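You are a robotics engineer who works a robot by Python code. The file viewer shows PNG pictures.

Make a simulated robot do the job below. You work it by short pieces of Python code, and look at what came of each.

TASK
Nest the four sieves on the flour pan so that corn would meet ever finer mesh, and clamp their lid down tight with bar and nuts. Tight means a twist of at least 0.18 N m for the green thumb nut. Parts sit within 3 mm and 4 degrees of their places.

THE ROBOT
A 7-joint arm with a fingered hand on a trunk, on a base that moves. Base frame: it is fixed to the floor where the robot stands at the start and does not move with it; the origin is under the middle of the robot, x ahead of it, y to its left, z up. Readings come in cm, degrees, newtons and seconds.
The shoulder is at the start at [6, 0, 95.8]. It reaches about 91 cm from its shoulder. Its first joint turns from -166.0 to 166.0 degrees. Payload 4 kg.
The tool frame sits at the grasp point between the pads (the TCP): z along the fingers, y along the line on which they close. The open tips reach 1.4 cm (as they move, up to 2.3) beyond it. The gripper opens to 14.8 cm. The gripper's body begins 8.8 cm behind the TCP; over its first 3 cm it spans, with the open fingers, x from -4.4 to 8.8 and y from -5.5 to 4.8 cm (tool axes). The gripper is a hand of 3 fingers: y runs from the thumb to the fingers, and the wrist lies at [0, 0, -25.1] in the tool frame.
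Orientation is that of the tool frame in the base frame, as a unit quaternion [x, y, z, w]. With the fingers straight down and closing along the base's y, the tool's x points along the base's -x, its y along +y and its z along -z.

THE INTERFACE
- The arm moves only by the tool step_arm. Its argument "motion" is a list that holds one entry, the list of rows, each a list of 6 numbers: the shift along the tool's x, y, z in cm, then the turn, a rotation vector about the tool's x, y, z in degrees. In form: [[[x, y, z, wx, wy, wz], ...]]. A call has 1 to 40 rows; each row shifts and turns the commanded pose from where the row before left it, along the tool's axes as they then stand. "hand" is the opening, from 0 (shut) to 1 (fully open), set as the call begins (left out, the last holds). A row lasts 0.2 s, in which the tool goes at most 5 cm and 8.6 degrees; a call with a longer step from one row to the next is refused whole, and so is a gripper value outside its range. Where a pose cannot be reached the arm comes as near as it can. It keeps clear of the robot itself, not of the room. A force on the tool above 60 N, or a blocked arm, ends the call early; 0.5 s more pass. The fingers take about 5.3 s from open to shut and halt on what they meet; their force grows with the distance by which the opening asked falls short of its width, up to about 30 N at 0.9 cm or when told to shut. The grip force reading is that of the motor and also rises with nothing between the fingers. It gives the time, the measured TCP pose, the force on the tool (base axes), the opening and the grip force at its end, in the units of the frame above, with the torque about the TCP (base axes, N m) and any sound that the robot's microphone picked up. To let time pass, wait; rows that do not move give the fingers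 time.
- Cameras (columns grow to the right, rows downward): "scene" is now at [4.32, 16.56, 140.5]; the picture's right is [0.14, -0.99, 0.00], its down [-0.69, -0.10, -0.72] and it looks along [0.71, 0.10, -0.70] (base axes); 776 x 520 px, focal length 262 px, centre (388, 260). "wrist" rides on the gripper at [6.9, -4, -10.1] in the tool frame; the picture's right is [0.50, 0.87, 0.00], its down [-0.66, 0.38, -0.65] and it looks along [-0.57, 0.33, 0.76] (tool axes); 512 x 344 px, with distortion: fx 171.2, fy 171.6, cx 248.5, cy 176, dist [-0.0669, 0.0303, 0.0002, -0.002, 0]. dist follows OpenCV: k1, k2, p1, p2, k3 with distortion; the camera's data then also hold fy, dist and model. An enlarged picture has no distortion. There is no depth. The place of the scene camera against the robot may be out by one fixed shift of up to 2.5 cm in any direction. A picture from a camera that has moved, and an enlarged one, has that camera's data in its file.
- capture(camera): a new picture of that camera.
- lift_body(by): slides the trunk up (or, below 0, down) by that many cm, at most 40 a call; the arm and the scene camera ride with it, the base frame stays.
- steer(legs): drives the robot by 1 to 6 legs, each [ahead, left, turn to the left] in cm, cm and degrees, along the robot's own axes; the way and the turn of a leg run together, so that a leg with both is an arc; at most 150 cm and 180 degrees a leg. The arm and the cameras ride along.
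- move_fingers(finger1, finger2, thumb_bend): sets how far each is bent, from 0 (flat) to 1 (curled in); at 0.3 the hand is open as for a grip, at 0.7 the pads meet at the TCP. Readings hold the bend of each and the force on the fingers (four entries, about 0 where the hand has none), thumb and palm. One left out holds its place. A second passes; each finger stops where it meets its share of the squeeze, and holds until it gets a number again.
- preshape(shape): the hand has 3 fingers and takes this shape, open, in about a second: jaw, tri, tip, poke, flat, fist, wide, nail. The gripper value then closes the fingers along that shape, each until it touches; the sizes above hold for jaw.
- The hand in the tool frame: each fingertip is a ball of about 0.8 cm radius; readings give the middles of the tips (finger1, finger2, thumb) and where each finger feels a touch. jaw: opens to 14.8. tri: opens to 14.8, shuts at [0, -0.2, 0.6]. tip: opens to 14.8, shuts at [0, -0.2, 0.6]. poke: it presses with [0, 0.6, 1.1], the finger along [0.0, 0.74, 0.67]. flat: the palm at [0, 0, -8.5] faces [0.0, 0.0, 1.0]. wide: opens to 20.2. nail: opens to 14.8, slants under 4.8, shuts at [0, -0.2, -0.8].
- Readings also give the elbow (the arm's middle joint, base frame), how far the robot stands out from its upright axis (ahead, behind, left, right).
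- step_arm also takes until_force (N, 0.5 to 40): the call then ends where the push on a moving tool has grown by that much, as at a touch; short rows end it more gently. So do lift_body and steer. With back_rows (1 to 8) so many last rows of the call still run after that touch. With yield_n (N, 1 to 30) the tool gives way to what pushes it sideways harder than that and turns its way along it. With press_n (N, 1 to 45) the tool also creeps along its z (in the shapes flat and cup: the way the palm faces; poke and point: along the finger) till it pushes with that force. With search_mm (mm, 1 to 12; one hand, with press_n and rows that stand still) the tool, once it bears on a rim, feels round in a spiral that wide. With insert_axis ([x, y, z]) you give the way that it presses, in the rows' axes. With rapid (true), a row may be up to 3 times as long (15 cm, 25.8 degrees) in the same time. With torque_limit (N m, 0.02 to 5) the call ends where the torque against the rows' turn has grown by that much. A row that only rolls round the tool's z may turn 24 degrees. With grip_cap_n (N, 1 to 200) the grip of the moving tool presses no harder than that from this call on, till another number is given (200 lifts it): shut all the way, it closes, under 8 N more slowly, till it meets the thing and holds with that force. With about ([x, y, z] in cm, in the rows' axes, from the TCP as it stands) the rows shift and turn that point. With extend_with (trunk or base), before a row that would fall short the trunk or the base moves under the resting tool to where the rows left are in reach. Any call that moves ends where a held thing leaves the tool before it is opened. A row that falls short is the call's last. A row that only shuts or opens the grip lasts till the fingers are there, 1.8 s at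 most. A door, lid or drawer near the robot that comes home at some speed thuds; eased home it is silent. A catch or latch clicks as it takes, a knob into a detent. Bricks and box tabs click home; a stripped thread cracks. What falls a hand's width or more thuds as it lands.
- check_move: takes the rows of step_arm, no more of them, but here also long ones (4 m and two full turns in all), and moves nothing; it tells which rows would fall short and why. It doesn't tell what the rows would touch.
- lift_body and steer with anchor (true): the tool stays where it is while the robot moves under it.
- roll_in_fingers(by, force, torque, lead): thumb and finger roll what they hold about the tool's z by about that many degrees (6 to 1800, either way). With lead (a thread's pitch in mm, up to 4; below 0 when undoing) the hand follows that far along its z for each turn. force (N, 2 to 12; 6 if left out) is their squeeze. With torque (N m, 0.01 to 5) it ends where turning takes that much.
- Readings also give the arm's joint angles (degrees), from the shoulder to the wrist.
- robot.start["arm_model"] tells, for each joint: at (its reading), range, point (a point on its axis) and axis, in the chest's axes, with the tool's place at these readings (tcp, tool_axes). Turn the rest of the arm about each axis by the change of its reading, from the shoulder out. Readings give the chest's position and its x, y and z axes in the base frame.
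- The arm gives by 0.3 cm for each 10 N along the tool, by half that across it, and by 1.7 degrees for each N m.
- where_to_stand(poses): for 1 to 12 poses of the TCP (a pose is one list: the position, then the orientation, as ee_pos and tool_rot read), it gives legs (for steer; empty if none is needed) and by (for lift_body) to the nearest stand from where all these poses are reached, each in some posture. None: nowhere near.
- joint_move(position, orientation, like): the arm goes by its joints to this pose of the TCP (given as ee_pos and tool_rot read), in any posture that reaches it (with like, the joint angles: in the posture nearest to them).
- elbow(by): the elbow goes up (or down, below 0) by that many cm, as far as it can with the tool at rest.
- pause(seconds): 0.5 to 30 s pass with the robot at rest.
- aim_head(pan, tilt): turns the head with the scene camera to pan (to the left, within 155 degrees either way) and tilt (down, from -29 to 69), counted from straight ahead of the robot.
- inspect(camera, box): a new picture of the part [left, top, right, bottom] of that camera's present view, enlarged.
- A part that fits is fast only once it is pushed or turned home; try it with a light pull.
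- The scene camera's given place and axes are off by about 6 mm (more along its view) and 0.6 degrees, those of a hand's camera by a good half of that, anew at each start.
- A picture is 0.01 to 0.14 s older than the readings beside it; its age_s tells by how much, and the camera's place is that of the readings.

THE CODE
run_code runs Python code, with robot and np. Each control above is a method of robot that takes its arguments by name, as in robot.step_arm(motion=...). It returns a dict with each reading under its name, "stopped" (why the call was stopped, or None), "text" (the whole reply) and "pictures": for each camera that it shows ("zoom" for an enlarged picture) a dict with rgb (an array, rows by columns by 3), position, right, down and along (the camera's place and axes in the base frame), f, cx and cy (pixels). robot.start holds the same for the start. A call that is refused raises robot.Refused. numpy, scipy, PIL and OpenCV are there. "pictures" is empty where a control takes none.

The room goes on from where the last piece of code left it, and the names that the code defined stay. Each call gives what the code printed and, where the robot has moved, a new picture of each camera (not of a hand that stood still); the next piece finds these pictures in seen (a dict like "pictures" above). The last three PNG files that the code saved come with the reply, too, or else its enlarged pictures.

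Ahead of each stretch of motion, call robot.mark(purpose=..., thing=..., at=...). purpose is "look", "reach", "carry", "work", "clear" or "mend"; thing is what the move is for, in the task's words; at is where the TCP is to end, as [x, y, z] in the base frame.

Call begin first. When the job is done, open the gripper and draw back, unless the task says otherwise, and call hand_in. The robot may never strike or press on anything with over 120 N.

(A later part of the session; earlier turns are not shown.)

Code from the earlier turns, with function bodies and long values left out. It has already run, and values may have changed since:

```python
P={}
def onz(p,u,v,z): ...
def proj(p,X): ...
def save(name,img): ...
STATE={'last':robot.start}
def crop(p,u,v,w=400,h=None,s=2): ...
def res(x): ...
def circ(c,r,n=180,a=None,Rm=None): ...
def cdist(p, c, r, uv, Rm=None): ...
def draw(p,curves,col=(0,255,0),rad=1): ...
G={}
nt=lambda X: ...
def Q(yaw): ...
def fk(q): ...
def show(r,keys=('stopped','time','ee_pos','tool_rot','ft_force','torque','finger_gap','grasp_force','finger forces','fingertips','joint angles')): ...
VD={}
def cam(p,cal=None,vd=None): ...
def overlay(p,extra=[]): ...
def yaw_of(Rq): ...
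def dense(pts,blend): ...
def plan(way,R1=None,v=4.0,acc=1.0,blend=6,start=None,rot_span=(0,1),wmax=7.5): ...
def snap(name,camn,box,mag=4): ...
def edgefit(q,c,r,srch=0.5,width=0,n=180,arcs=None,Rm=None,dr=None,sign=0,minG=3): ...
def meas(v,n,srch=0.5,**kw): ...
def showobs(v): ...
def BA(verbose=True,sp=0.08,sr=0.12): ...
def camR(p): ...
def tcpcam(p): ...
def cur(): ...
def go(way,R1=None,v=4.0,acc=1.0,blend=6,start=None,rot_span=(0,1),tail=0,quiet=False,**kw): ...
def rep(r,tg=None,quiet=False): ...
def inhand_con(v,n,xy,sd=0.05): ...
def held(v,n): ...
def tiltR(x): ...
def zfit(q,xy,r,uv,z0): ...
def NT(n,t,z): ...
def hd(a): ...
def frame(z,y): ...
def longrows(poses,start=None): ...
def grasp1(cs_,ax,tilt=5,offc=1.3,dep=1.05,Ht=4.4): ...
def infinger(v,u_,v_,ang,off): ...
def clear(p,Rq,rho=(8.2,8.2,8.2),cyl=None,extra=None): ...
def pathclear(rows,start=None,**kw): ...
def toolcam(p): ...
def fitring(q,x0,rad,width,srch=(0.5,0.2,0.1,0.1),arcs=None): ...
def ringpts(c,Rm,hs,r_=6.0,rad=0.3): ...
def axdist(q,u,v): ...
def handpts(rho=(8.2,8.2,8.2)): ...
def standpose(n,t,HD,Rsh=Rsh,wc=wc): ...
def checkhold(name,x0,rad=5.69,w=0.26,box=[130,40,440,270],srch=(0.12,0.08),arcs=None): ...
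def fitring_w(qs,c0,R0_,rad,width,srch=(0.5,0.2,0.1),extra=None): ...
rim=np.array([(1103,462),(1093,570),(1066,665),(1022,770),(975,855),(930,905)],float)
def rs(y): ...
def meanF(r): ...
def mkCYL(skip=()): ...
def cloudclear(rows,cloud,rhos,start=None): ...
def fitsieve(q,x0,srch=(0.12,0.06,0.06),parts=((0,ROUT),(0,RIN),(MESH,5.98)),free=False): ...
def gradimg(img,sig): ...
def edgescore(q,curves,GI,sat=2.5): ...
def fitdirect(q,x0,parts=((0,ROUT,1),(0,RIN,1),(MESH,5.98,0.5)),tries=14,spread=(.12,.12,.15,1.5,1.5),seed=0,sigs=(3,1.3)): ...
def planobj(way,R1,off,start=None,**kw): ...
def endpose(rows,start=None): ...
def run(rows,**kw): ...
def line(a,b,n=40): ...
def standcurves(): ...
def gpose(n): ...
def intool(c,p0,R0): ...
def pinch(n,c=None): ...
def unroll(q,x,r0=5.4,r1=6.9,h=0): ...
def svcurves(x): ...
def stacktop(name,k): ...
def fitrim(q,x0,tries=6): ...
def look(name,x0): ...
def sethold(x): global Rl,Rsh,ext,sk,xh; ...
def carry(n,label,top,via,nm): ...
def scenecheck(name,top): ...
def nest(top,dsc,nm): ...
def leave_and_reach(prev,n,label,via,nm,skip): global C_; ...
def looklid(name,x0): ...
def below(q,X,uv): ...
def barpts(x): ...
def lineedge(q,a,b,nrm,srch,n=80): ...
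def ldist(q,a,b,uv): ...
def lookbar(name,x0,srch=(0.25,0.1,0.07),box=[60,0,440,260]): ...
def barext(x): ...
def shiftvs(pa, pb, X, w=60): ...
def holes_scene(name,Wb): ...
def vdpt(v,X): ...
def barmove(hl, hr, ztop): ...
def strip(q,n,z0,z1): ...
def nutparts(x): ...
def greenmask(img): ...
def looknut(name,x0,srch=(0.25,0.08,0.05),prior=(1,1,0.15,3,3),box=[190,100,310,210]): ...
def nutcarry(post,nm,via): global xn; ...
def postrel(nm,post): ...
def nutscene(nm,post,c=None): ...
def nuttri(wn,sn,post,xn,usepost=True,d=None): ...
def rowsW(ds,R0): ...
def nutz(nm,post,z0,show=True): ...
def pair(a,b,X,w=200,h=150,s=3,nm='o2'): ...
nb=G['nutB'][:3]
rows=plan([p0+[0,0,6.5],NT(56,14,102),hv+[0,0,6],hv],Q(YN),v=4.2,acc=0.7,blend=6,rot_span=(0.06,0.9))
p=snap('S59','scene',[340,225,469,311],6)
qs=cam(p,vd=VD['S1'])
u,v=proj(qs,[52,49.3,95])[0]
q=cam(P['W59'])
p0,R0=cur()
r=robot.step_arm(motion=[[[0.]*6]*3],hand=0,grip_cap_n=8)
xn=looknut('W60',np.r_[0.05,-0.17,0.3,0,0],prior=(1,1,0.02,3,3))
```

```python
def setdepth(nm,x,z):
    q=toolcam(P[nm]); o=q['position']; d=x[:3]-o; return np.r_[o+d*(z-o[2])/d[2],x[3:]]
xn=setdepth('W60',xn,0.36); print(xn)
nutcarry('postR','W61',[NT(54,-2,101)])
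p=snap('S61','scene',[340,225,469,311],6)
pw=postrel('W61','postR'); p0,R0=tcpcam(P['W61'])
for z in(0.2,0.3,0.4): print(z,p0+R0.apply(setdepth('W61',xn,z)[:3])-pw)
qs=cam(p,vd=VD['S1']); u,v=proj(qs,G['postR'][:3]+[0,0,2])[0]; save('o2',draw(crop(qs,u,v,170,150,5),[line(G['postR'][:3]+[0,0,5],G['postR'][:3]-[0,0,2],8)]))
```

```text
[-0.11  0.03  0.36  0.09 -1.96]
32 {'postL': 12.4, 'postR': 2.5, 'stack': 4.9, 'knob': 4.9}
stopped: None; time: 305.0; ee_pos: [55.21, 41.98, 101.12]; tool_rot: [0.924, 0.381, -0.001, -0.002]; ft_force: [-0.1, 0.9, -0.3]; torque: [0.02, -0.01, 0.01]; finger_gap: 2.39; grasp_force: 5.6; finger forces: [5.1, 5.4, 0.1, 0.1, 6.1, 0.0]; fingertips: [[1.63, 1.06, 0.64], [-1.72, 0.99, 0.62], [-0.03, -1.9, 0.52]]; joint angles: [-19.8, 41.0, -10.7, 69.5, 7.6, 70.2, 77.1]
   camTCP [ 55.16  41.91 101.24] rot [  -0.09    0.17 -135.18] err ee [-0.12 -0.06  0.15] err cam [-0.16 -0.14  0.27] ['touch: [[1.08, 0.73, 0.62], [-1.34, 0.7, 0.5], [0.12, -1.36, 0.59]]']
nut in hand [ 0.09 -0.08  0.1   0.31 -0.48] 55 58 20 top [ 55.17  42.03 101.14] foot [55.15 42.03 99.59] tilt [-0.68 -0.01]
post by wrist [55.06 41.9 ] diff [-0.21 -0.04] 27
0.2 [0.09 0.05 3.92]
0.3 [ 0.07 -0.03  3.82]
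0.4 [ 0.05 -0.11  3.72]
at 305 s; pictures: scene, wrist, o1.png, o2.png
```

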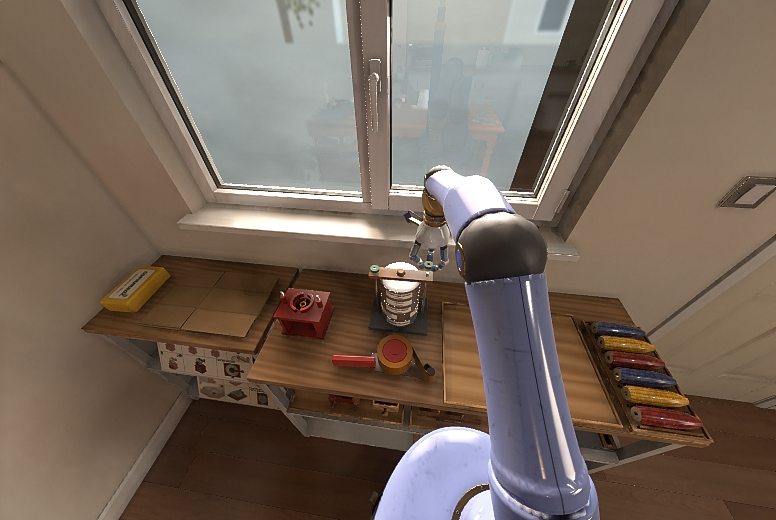

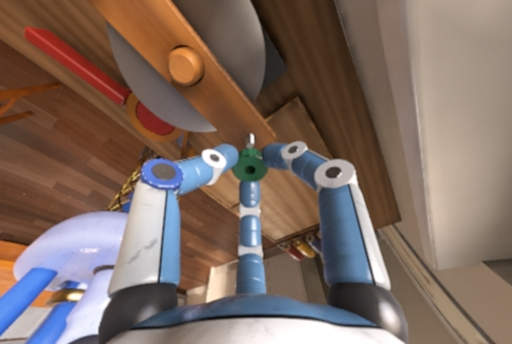

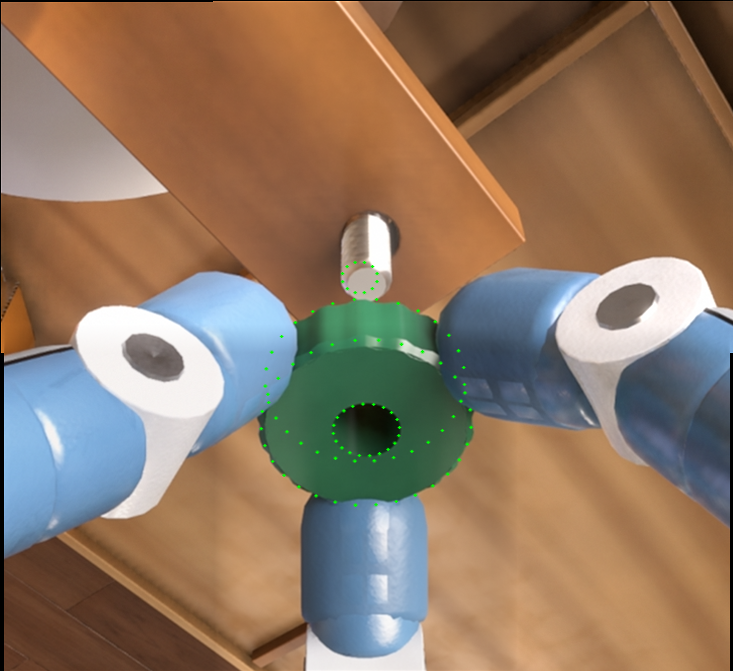

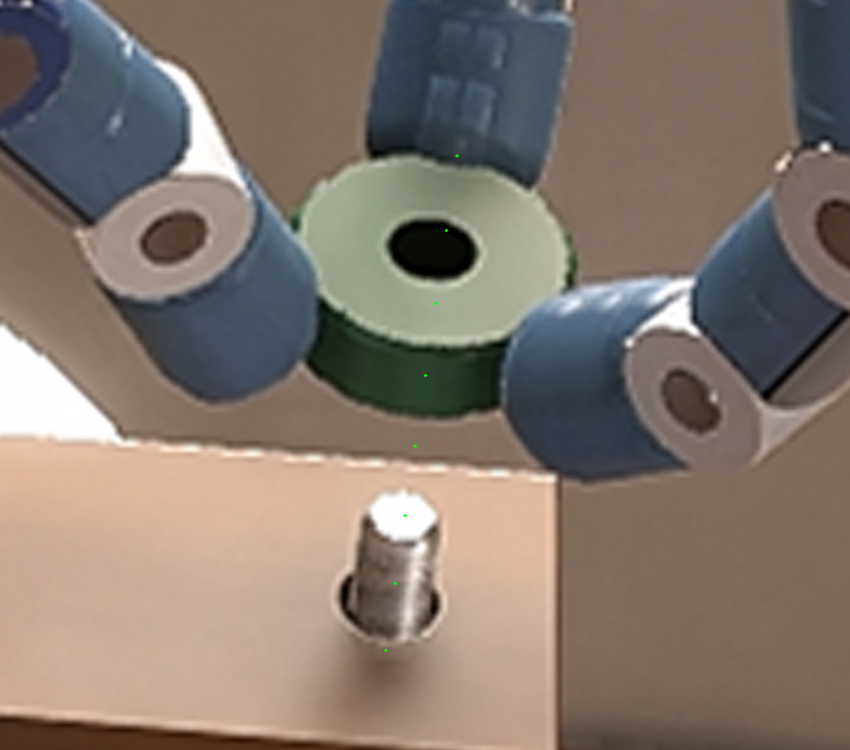

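```python
q=cam(P['W61']); pw=onz(q,362.5,280,97.12); d=G['postR'][:3]-pw; print(d)
X=nuttri('W61','S61','postR',xn,d=d)
save('o1',draw(crop(q,362,270,100,100,6),[circ(pw,0.28,12)]))
```

```text
[ 0.17  0.1  -0.  ]
[532.64 234.04] [532.65 234.13] 40
nut top [ 55.26  41.99 100.88] [0.07, 0.07] rel post xy [-0.01  0.05] in tool [-0.07 -0.04  0.36]
at 305 s; pictures: o2.png, o1.png
```

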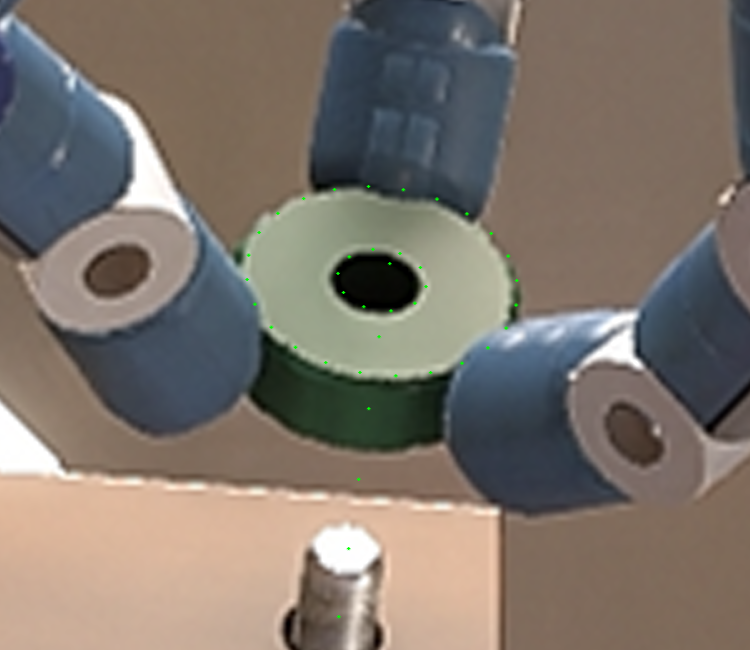

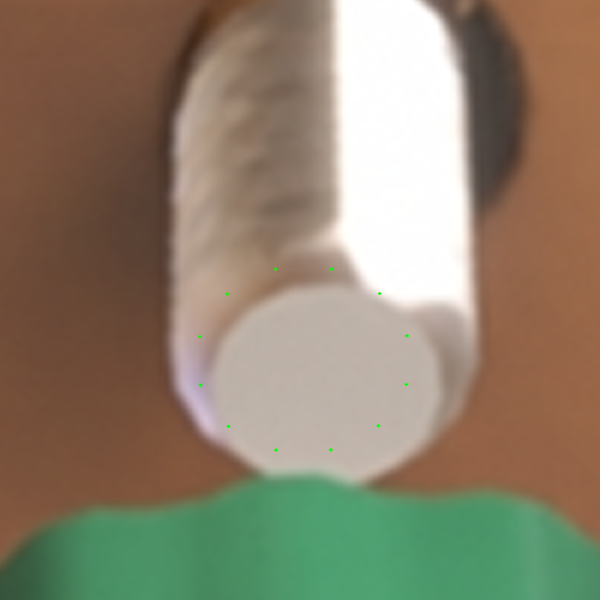

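```python
pw=onz(q,366.5,284.7,97.12); d=G['postR'][:3]-pw; print(d)
X=nuttri('W61','S61','postR',xn,d=d); e=(G['postR'][:3]-X)*[1,1,0]; assert np.linalg.norm(e)<0.25
p0,R0=cur(); dz=X[2]-97.775; print(dz)
ds=[e*0.4+[0,0,-0.3],e*0.6+[0,0,-0.5],[0,0,-0.5],[0,0,-0.4],[0,0,-0.3],[0,0,-0.2]]+[[0,0,-0.12]]*5+[[0,0,-0.06]]*int(round((dz-2.8+0.15)/0.06))
r=run(rowsW(ds,R0),until_force=3)
nutz('S62','postR',97.8)
p=snap('W62','wrist',[190,100,310,210],6); save('o1',p['rgb'])
```

```text
[ 0.13  0.2  -0.  ]
[532.64 234.04] [532.65 234.13] 40
nut top [ 55.24  42.03 100.86] [0.02, 0.02] rel post xy [-0.03  0.08] in tool [-0.1   0.02  0.38]
3.0811095812692315
stopped: stopped in row 18: the force on the tool changed by as much as was asked; the commanded pose now lies on the row's line, as far along as the tool got; time: 309.4; ee_pos: [55.16, 41.94, 98.25]; tool_rot: [0.924, 0.381, 0.0, -0.002]; ft_force: [-0.6, -0.4, 0.8]; torque: [0.0, 0.01, 0.01]; finger_gap: 2.41; grasp_force: 7.7; finger forces: [6.6, 6.8, 0.0, 0.0, 7.6, 0.1]; fingertips: [[1.59, 0.88, 0.6], [-1.68, 1.01, 0.53], [-0.02, -1.96, 0.59]]; joint angles: [-19.8, 42.5, -10.5, 72.4, 8.0, 65.6, 76.7]
   camTCP [55.24 41.83 98.03] rot [   0.08    0.18 -135.17] err ee [-0.04  0.12  0.23] err cam [0.04 0.01 0.01] ['touch: [[1.12, 0.71, 0.59], [-1.31, 0.71, 0.44], [0.08, -1.26, 0.66]]']
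S62 nut top z (on axis), t [97.744, 0.032] 40
at 309 s; pictures: scene, wrist, o2.png, o1.png
```

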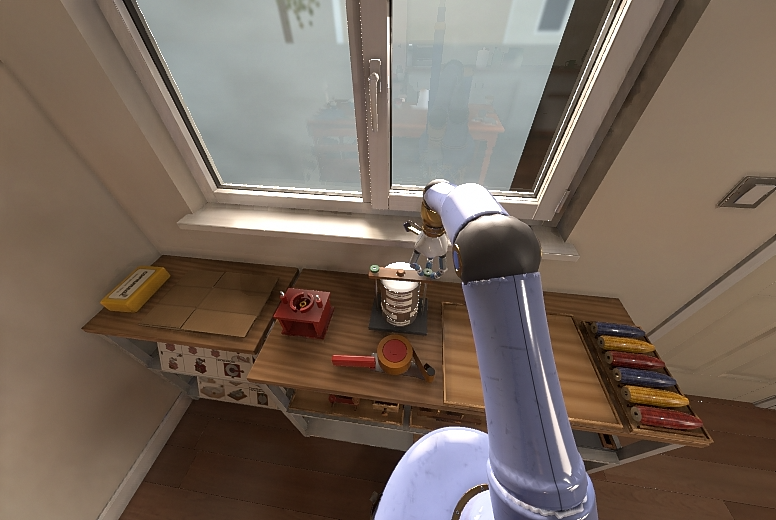

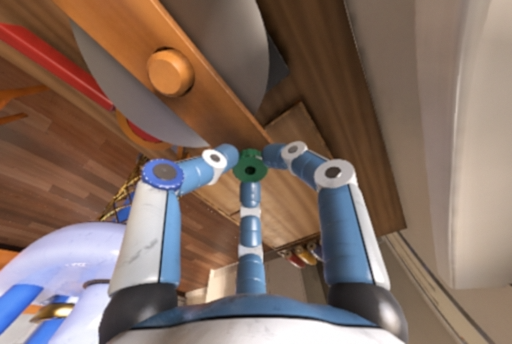

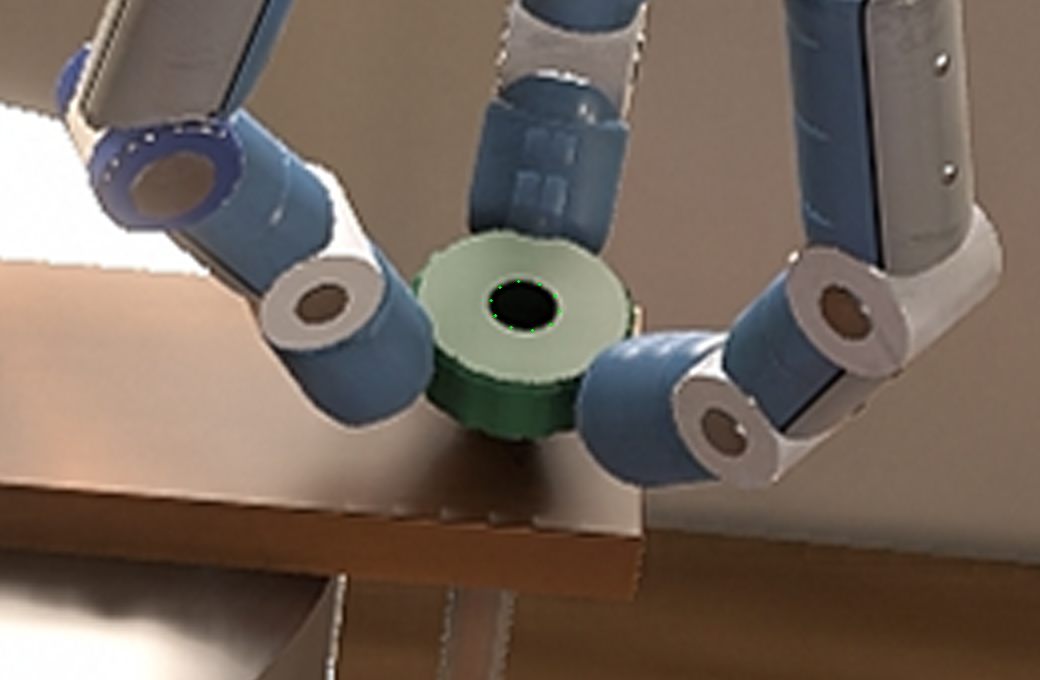

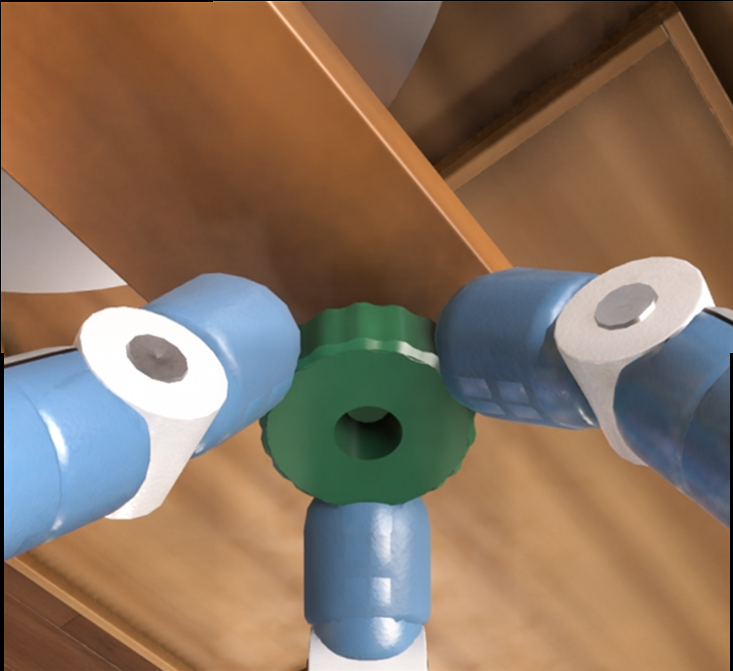

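```python
p0,R0=cur()
robot.mark(purpose='work',thing='green thumb nut',at=[float(x) for x in p0-[0,0,0.38]])
r=robot.roll_in_fingers(by=1170,lead=1.25,torque=0.08); rep(r); print(r['text'])
nutz('S63','postR',97.4,False)
pair('S62','S63',G['postR'][:3]-[0,0,0.5],150,150,3)
p=snap('W63','wrist',[190,100,310,210],6); save('o1',p['rgb'])
```

```text
stopped: None; time: 367.4; ee_pos: [55.19, 41.99, 97.67]; tool_rot: [0.922, -0.388, 0.001, -0.008]; ft_force: [0.1, 0.7, 0.8]; torque: [-0.03, 0.0, 0.0]; finger_gap: 3.31; grasp_force: 0.1; finger forces: [0.0, 0.1, 0.0, 0.1, 0.0, 0.0]; fingertips: [[2.17, 1.23, 0.63], [-2.13, 1.35, 0.63], [-0.05, -2.51, 0.56]]; joint angles: [-31.7, 45.4, -31.2, 74.0, 24.3, 66.2, 157.0]
   camTCP [55.16 41.85 97.67] rot [ -0.05  -1.25 134.37] ['mean force: [-0.34, -0.44, -0.64]', 'fingers rolled: 1170.0', 'strokes: 8']
time: 367.4
ee_pos: [55.19, 41.99, 97.67]
tool_rot: [0.922, -0.388, 0.001, -0.008]
ft_force: [0.1, 0.7, 0.8]
mean force: [-0.34, -0.44, -0.64]
torque: [-0.03, 0.0, 0.0]
finger_gap: 3.31
grasp_force: 0.1
shape: tip
bend: [0.61, 0.61, 0.61]
finger forces: [0.0, 0.1, 0.0, 0.1, 0.0, 0.0]
fingertips: [[2.17, 1.23, 0.63], [-2.13, 1.35, 0.63], [-0.05, -2.51, 0.56]]
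joint angles: [-31.7, 45.4, -31.2, 74.0, 24.3, 66.2, 157.0]
elbow: [26.72, 28.56, 132.03]
trunk travel left (down, up): [-54.4, 4.6]
robot x, y, heading: [4.12, 6.17, 23.0]
stands out: [69.3, 34.9, 33.7, 32.3]
chest position: [4.38, 6.17, 110.79]
chest axes: [[0.9221, 0.387, -0.0001], [-0.387, 0.9221, -0.0001], [0.0001, 0.0002, 1.0]]
head pan, tilt: [8.1, 44.1]
fingers rolled: 1170.0
strokes: 8
at 367 s; pictures: scene, wrist, o2.png, o1.png
```

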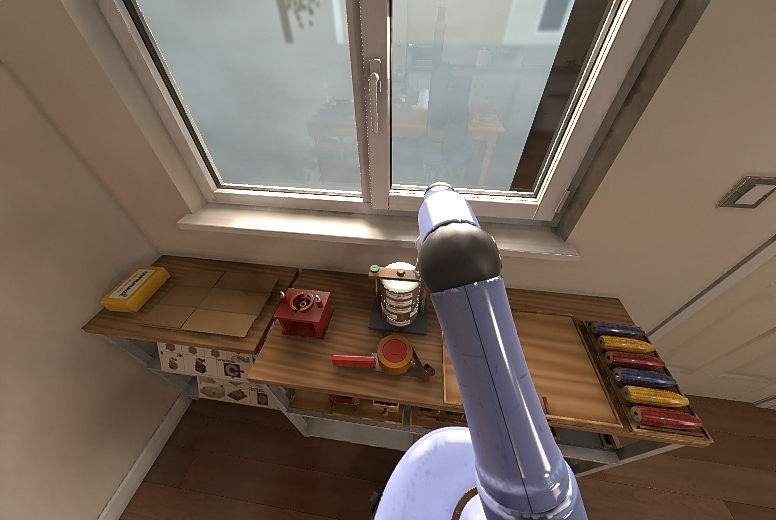

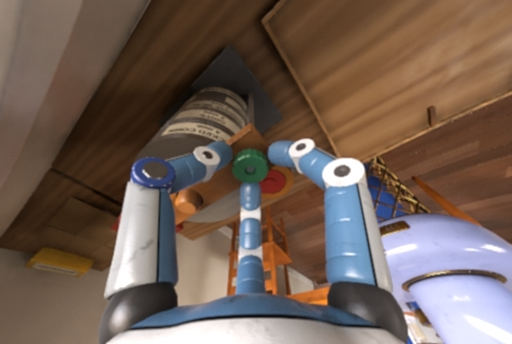

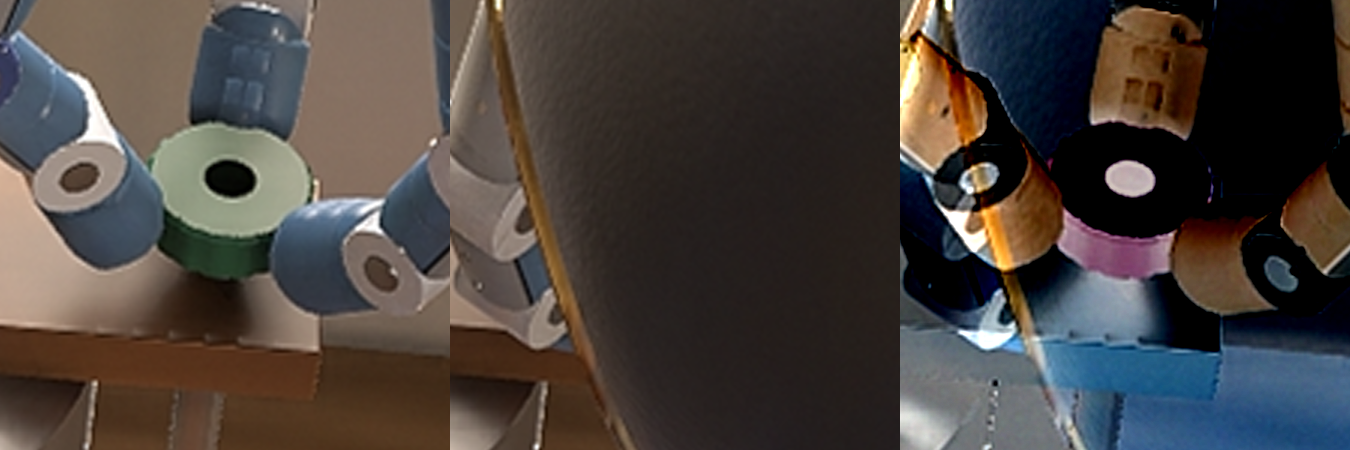

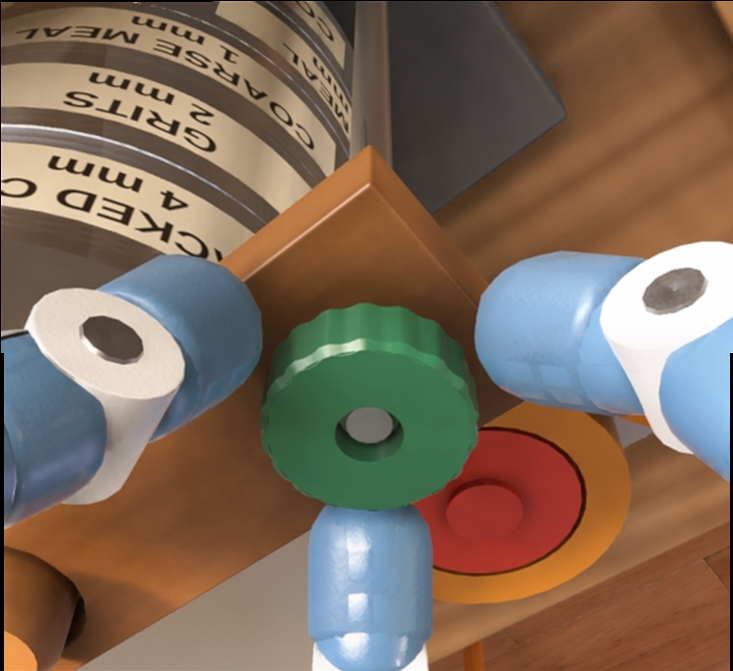

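```python
ims=[]
for n_ in('S49','S59','S63'):
    qs=cam(P[n_],vd=VD['S1']); u,v=proj(qs,[52,49.3,95.5])[0]; ims.append(crop(qs,u,v,420,150,2.5)['rgb'])
save('o2',np.vstack([ims[2],np.clip(128+2*(ims[1].astype(int)-ims[0]),0,255).astype(np.uint8),np.clip(128+2*(ims[2].astype(int)-ims[1]),0,255).astype(np.uint8)]))
ims=[]
for n_ in('W56','W57','W63'):
    q=toolcam(P[n_]); u,v=proj(q,[0,-0.05,0.3])[0]; ims.append(crop(q,u,v,100,100,4)['rgb'])
save('o1',np.hstack(ims))
```

```text
at 367 s; pictures: o2.png, o1.png
```

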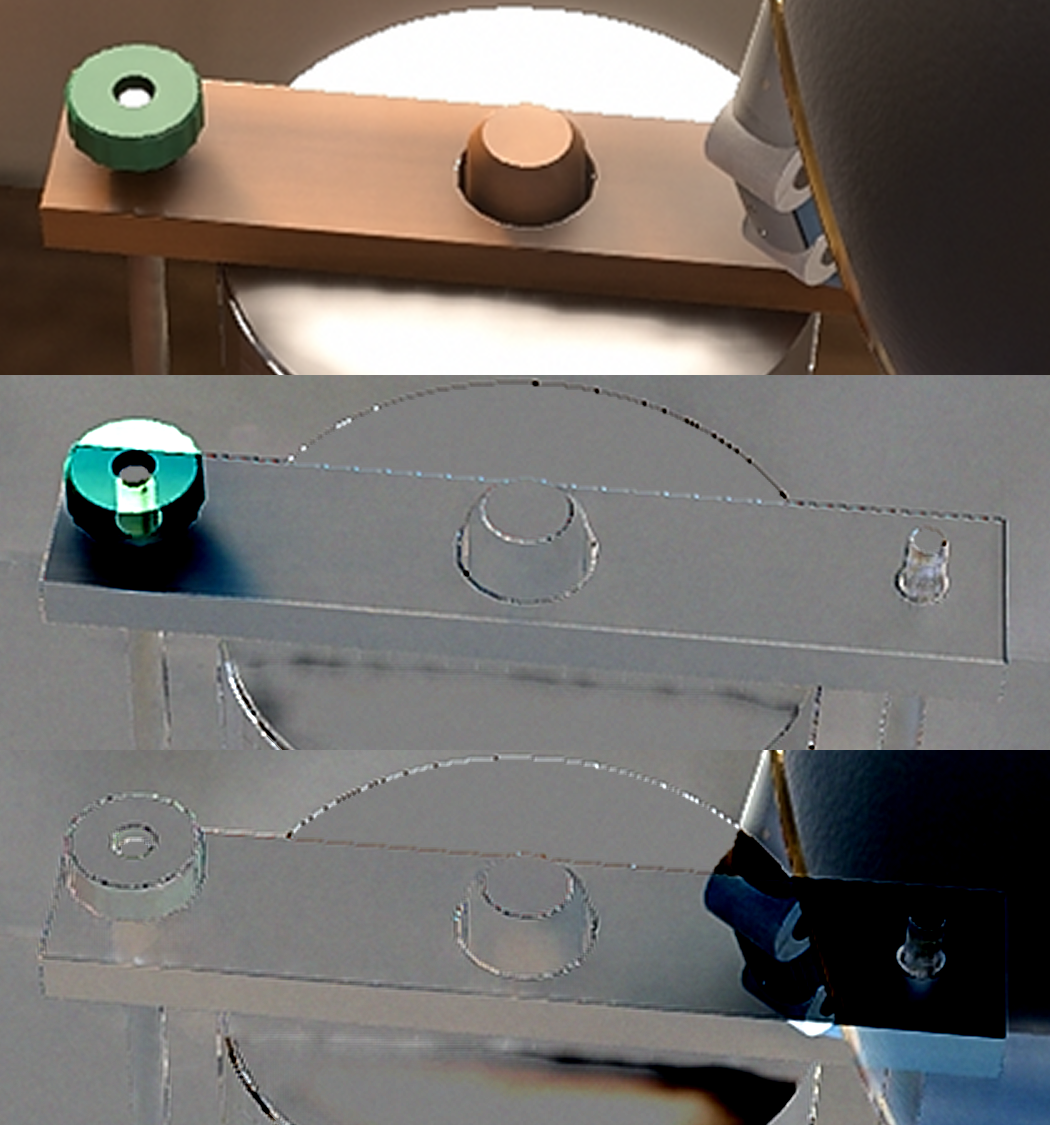

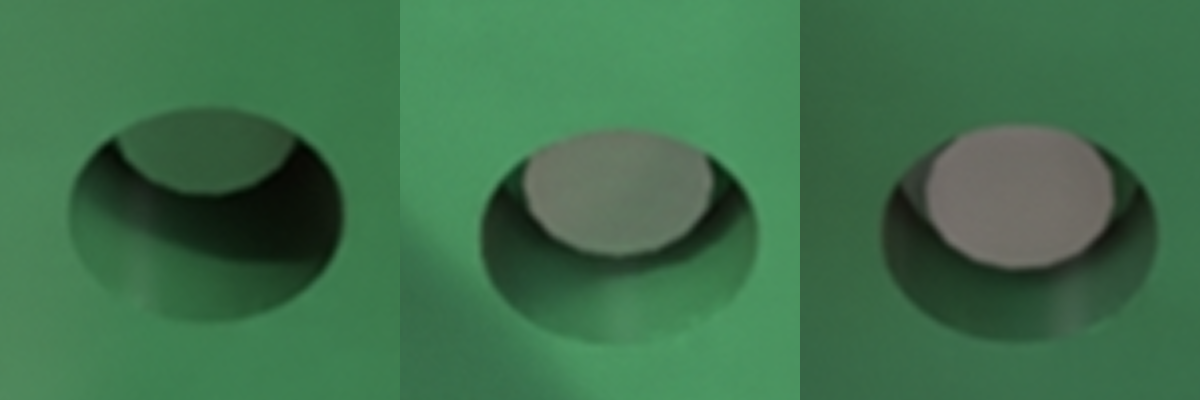

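```python
def prof(total,vmax,acc):
    for n in range(1,200):
        k=np.arange(n); w=np.minimum(1,np.minimum(k+0.7,n-k-0.3)/max(1,vmax/acc))
        if w.sum()*vmax>=abs(total): return w/w.sum()*total
def twist(angs,lead=0.125): return [[0.,0.,float(lead*a/360),0.,0.,float(a)] for a in angs]
p0,R0=cur(); y0=yaw_of(R0)[2]
first=[0.,0.,0.]+[float(x) for x in (R0.inv()*Q(y0+7)).as_rotvec(degrees=True)]
angs=[-16]+[-23.5]*9+[-18,-11,-4]
rows=[first]+twist(angs,0); print(sum(angs)-7, robot.check_move(motion=[rows])['text'])
r=run(rows); assert not r['stopped']
p=snap('W64','wrist',[190,100,310,210],6); q=toolcam(p); u,v=proj(q,[0,-0.05,0.3])[0]; save('o1',crop(q,u,v,100,100,4)['rgb']); save('o3',p['rgb'])
nutz('S64','postR',97.35)
```

```text
-267.5 every row is in reach
fingertips at the last pose, as now bent (base frame): [[52.8, 41.4, 96.9], [55.9, 44.2, 96.9], [56.8, 40.1, 96.9]]
stopped: None; time: 370.7; ee_pos: [55.28, 41.89, 97.53]; tool_rot: [-0.358, 0.934, -0.004, -0.002]; ft_force: [-0.3, -0.7, -0.8]; torque: [0.0, -0.02, 0.01]; finger_gap: 3.31; grasp_force: 0.0; finger forces: [0.1, 0.0, 0.0, 0.0, 0.0, 0.0]; fingertips: [[2.18, 1.12, 0.63], [-2.13, 1.35, 0.63], [-0.01, -2.52, 0.55]]; joint angles: [0.9, 45.3, 25.6, 72.1, -19.9, 67.2, -83.5]
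   camTCP [55.3  41.95 97.4 ] rot [-0.45  0.22 42.01] err ee [ 0.12  0.04 -0.14] err cam [ 0.15  0.1  -0.27] []
S64 nut top z (on axis), t [97.36, 0.002] 22
at 371 s; pictures: scene, wrist, o1.png, o3.png, o2.png
```

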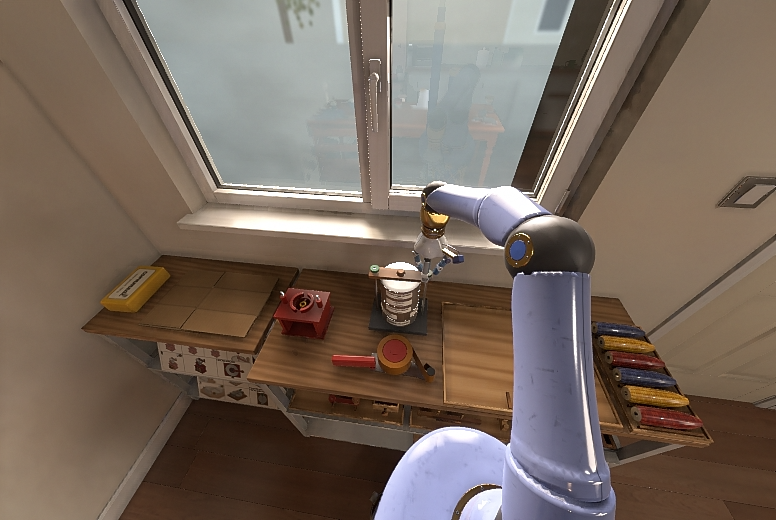

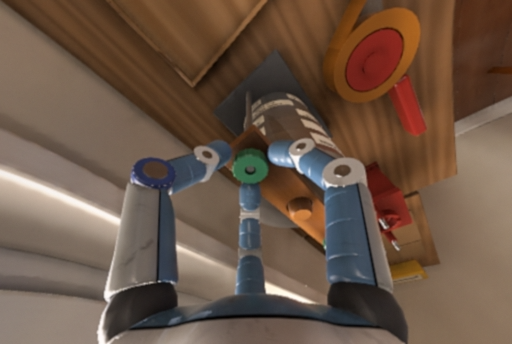

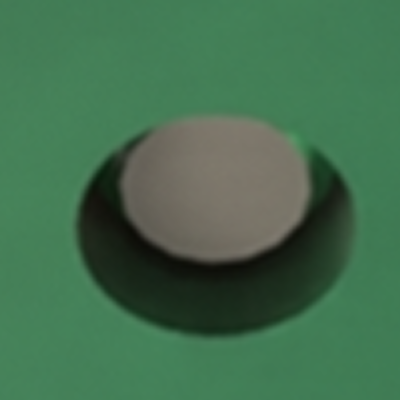

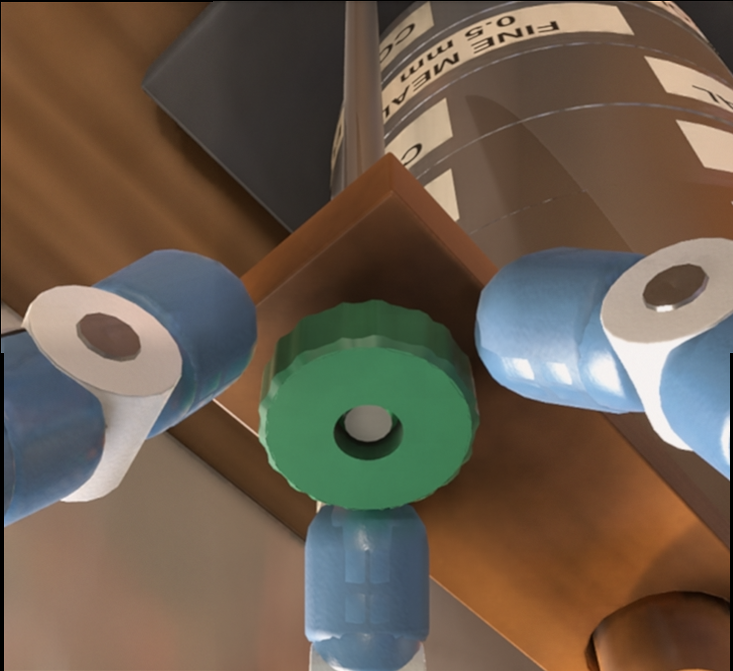

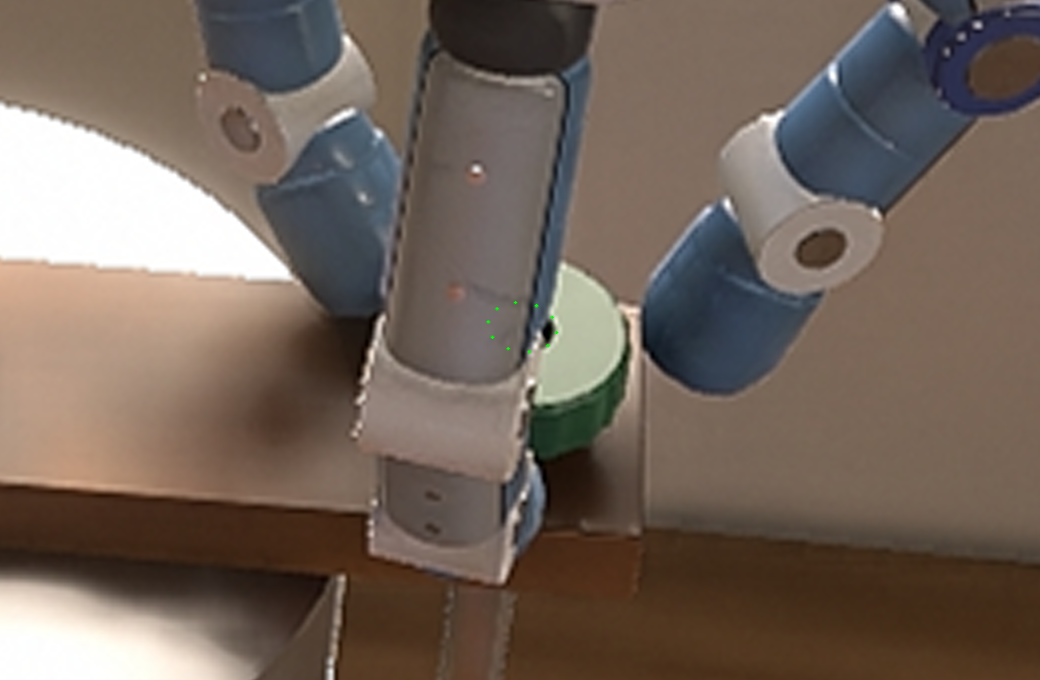

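```python
def tq(n=25):
    v=[]
    for i in range(n):
        r=robot.capture(camera='wrist')
        if 'torque' not in r: return None
        v.append(list(r['torque'])+list(r['ft_force']))
    v=np.array(v); return np.round(v.mean(0),3).tolist(),np.round(v.std(0),3).tolist()
print('free',tq(10))
r=robot.step_arm(motion=[[[0.]*6]*2],hand=0,grip_cap_n=13); rep(r); print(tq(10))
r=run(twist(prof(260,9,4)),torque_limit=0.1); print(tq(10))
```

```text
free None
stopped: None; time: 372.2; ee_pos: [55.28, 41.83, 97.44]; tool_rot: [-0.358, 0.934, -0.004, -0.003]; ft_force: [0.5, -0.3, -0.2]; torque: [0.01, -0.03, 0.03]; finger_gap: 2.35; grasp_force: 10.7; finger forces: [8.9, 8.4, 0.0, 0.1, 8.9, 0.0]; fingertips: [[1.75, 0.9, 0.62], [-1.7, 0.98, 0.43], [-0.02, -1.92, 0.67]]; joint angles: [1.0, 45.2, 25.6, 72.3, -19.8, 67.2, -83.3]
   camTCP [55.12 41.88 97.46] rot [-0.51  0.28 41.96] ['mean force: [0.08, -0.3, 0.05]', 'touch: [[1.24, 0.63, 0.54], [-1.2, 0.6, 0.62], [0.1, -1.42, 0.59]]']
None
stopped: None; time: 378.9; ee_pos: [55.38, 41.86, 97.45]; tool_rot: [0.946, -0.325, -0.001, 0.002]; ft_force: [-0.7, -1.8, 0.1]; torque: [-0.02, -0.02, 0.07]; finger_gap: 2.39; grasp_force: 12.4; finger forces: [11.4, 11.4, 0.0, 0.0, 10.9, 0.0]; fingertips: [[1.65, 0.85, 0.46], [-1.61, 0.99, 0.53], [0.03, -1.88, 0.47]]; joint angles: [-31.0, 46.1, -30.2, 72.5, 23.1, 67.6, 150.5]
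   camTCP [55.14 41.79 97.51] rot [  0.34   0.33 142.04] err ee [ 0.26 -0.02  0.08] err cam [ 0.01 -0.09  0.14] ['touch: [[1.24, 0.71, 0.51], [-1.24, 0.65, 0.53], [0.14, -1.27, 0.6]]']
None
at 379 s; pictures: scene, wrist
```

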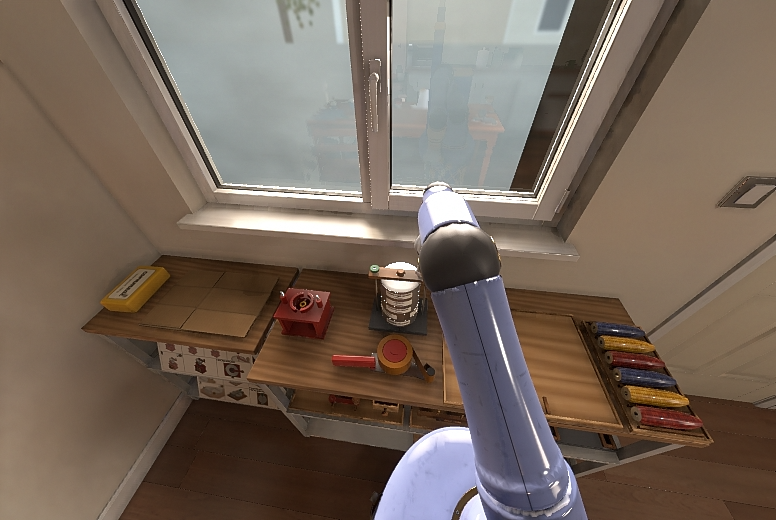

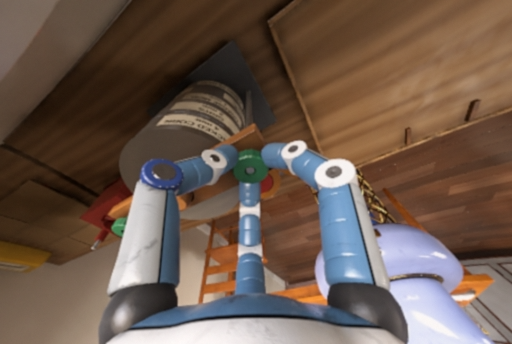

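```python
def tq(n=2):
    v=[]
    for i in range(n):
        r=robot.pause(seconds=0.5); v.append(list(r['torque'])+list(r.get('mean force',r['ft_force'])))
    return np.array(v)
print(tq(2))
def holes(names):
    ims=[]
    for n_ in names:
        q=toolcam(P[n_]); u,v=proj(q,[0,-0.05,0.3])[0]; ims.append(crop(q,u,v,100,100,4)['rgb'])
    save('o1',np.hstack(ims))
def bardiff(a,b):
    ims=[]
    for n_ in(a,b):
        qs=cam(P[n_],vd=VD['S1']); u,v=proj(qs,[52,49.3,95.5])[0]; ims.append(crop(qs,u,v,420,150,2.5)['rgb'])
    save('o2',np.vstack([ims[1],np.clip(128+2*(ims[1].astype(int)-ims[0]),0,255).astype(np.uint8)]))
p=snap('W65','wrist',[190,100,310,210],6); save('o3',p['rgb']); snap('S65','scene',[340,225,469,311],6)
holes(['W63','W64','W65']); bardiff('S63','S65')
```

```text
[[ 0.01  0.02  0.01 -1.14 -1.46  0.12]
 [ 0.01  0.    0.05 -1.08 -1.7   0.27]]
at 380 s; pictures: scene, wrist, o3.png, o1.png, o2.png
```

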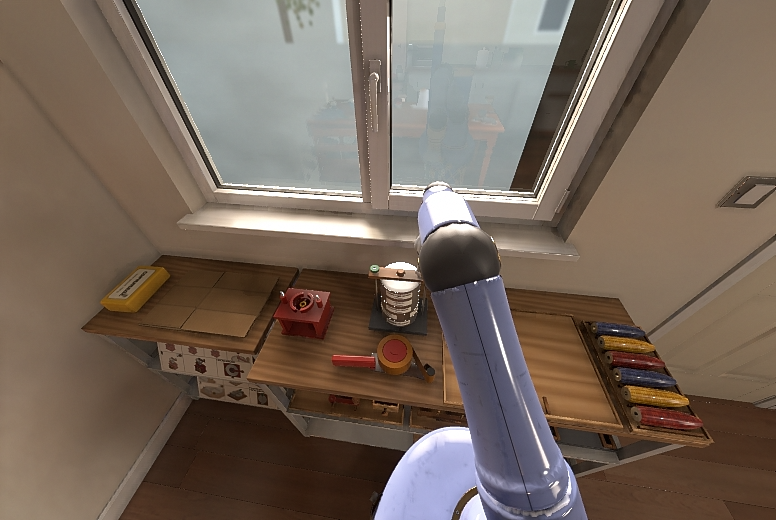

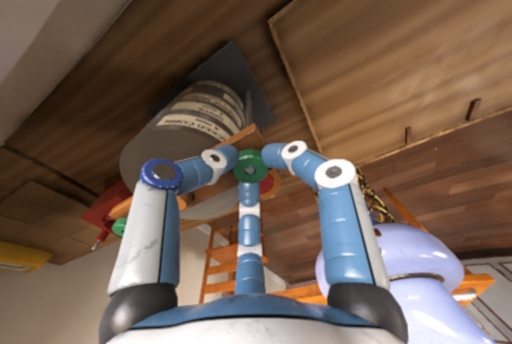

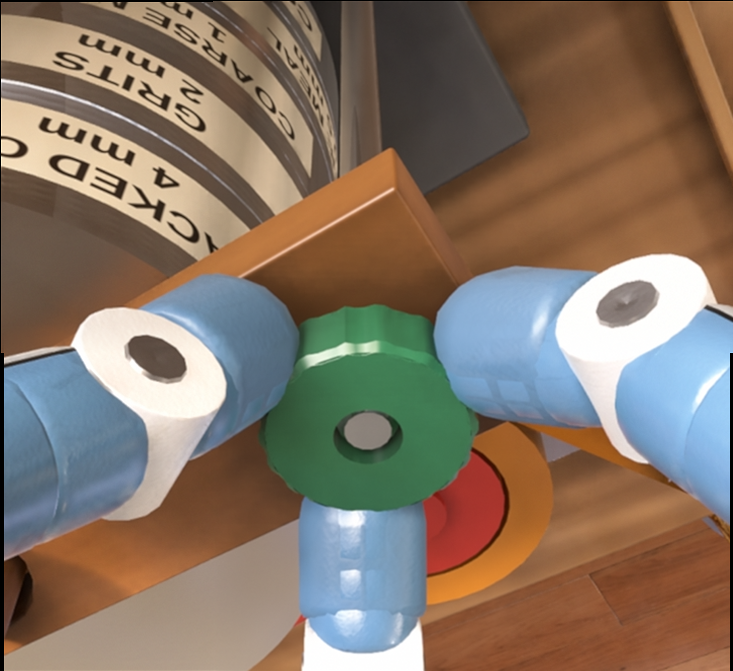

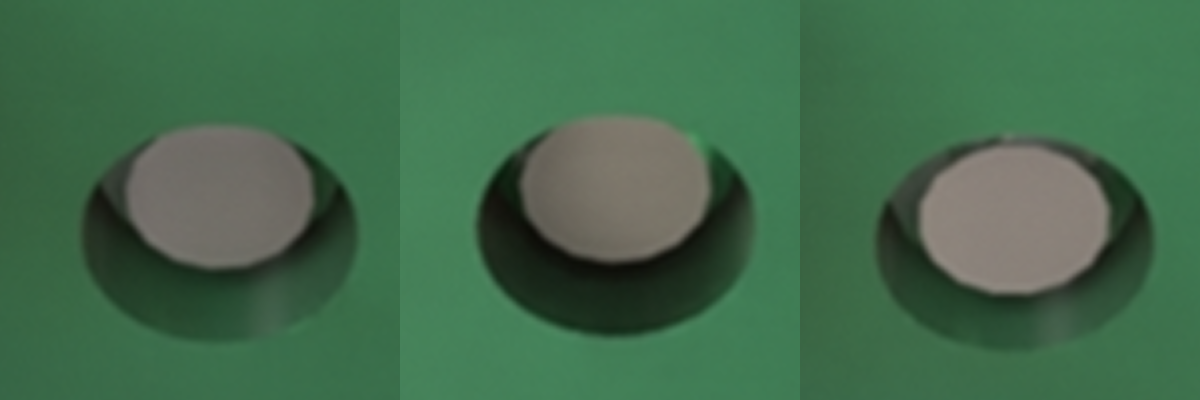

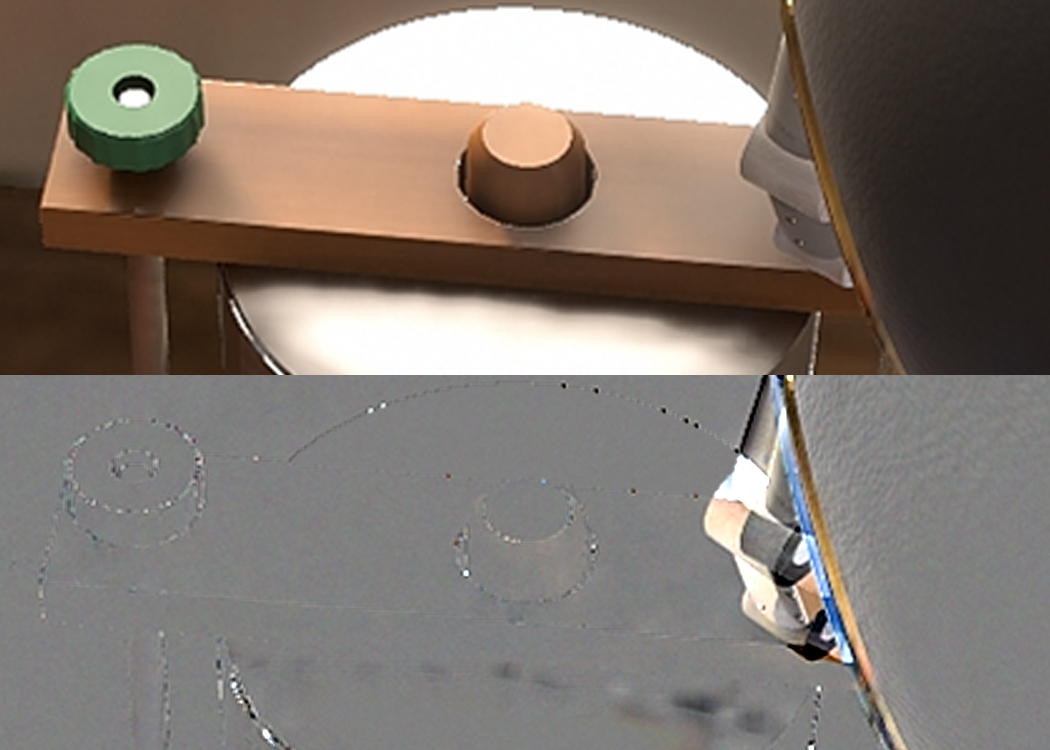

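```python
p=snap('W66','wrist',[85,200,155,255],6); q=cam(p); c=np.r_[G['postL'][:2],97.43]; u,v=proj(q,c-[0,0,0.8])[0]; print(u,v,p['rgb'].shape)
qc=crop(q,u,v,260,220,4); save('o1',draw(qc,[circ(c,0.425,10),circ(c-[0,0,1.55],0.7,16),circ(c-[0,0,1],1.33,24)]))
```

```text
275.7521883817901 154.4914486748794 (363, 537, 3)
at 380 s; pictures: o1.png
```

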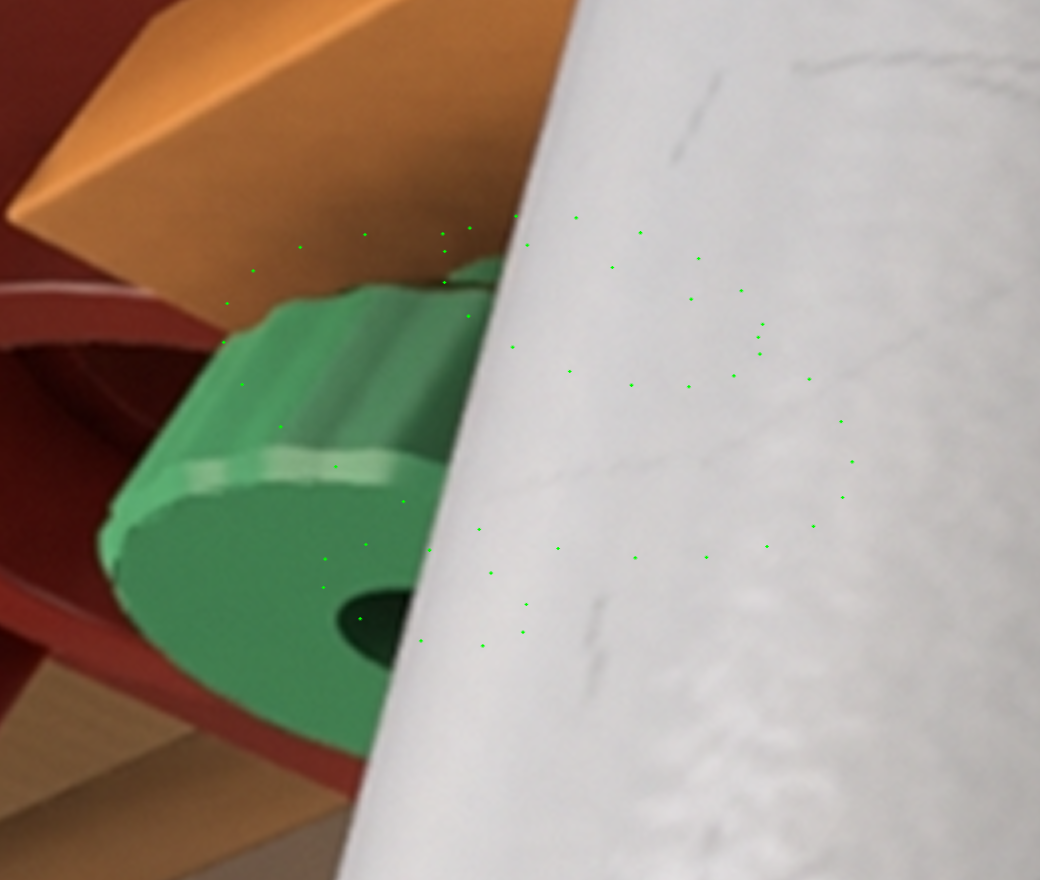

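```python
qs=cam(P['S59'],vd=VD['S1']); ims=[]
cs=[NT(67.1+2,15.4,95.7),NT(67.1-2,15.4,95.7)]
u,v=proj(qs,G['postR'][:3]-[0,0,1.3])[0]; qa=crop(qs,u+15,v,100,100,5); ims.append(qa['rgb'])
qb=crop(cam(P['W65']),395,185,100,100,5); qc=crop(cam(P['W64']),392,185,100,100,5); save('o1',np.hstack(ims+[qb['rgb'],qc['rgb']]))
```

```text
at 380 s; pictures: o1.png
```

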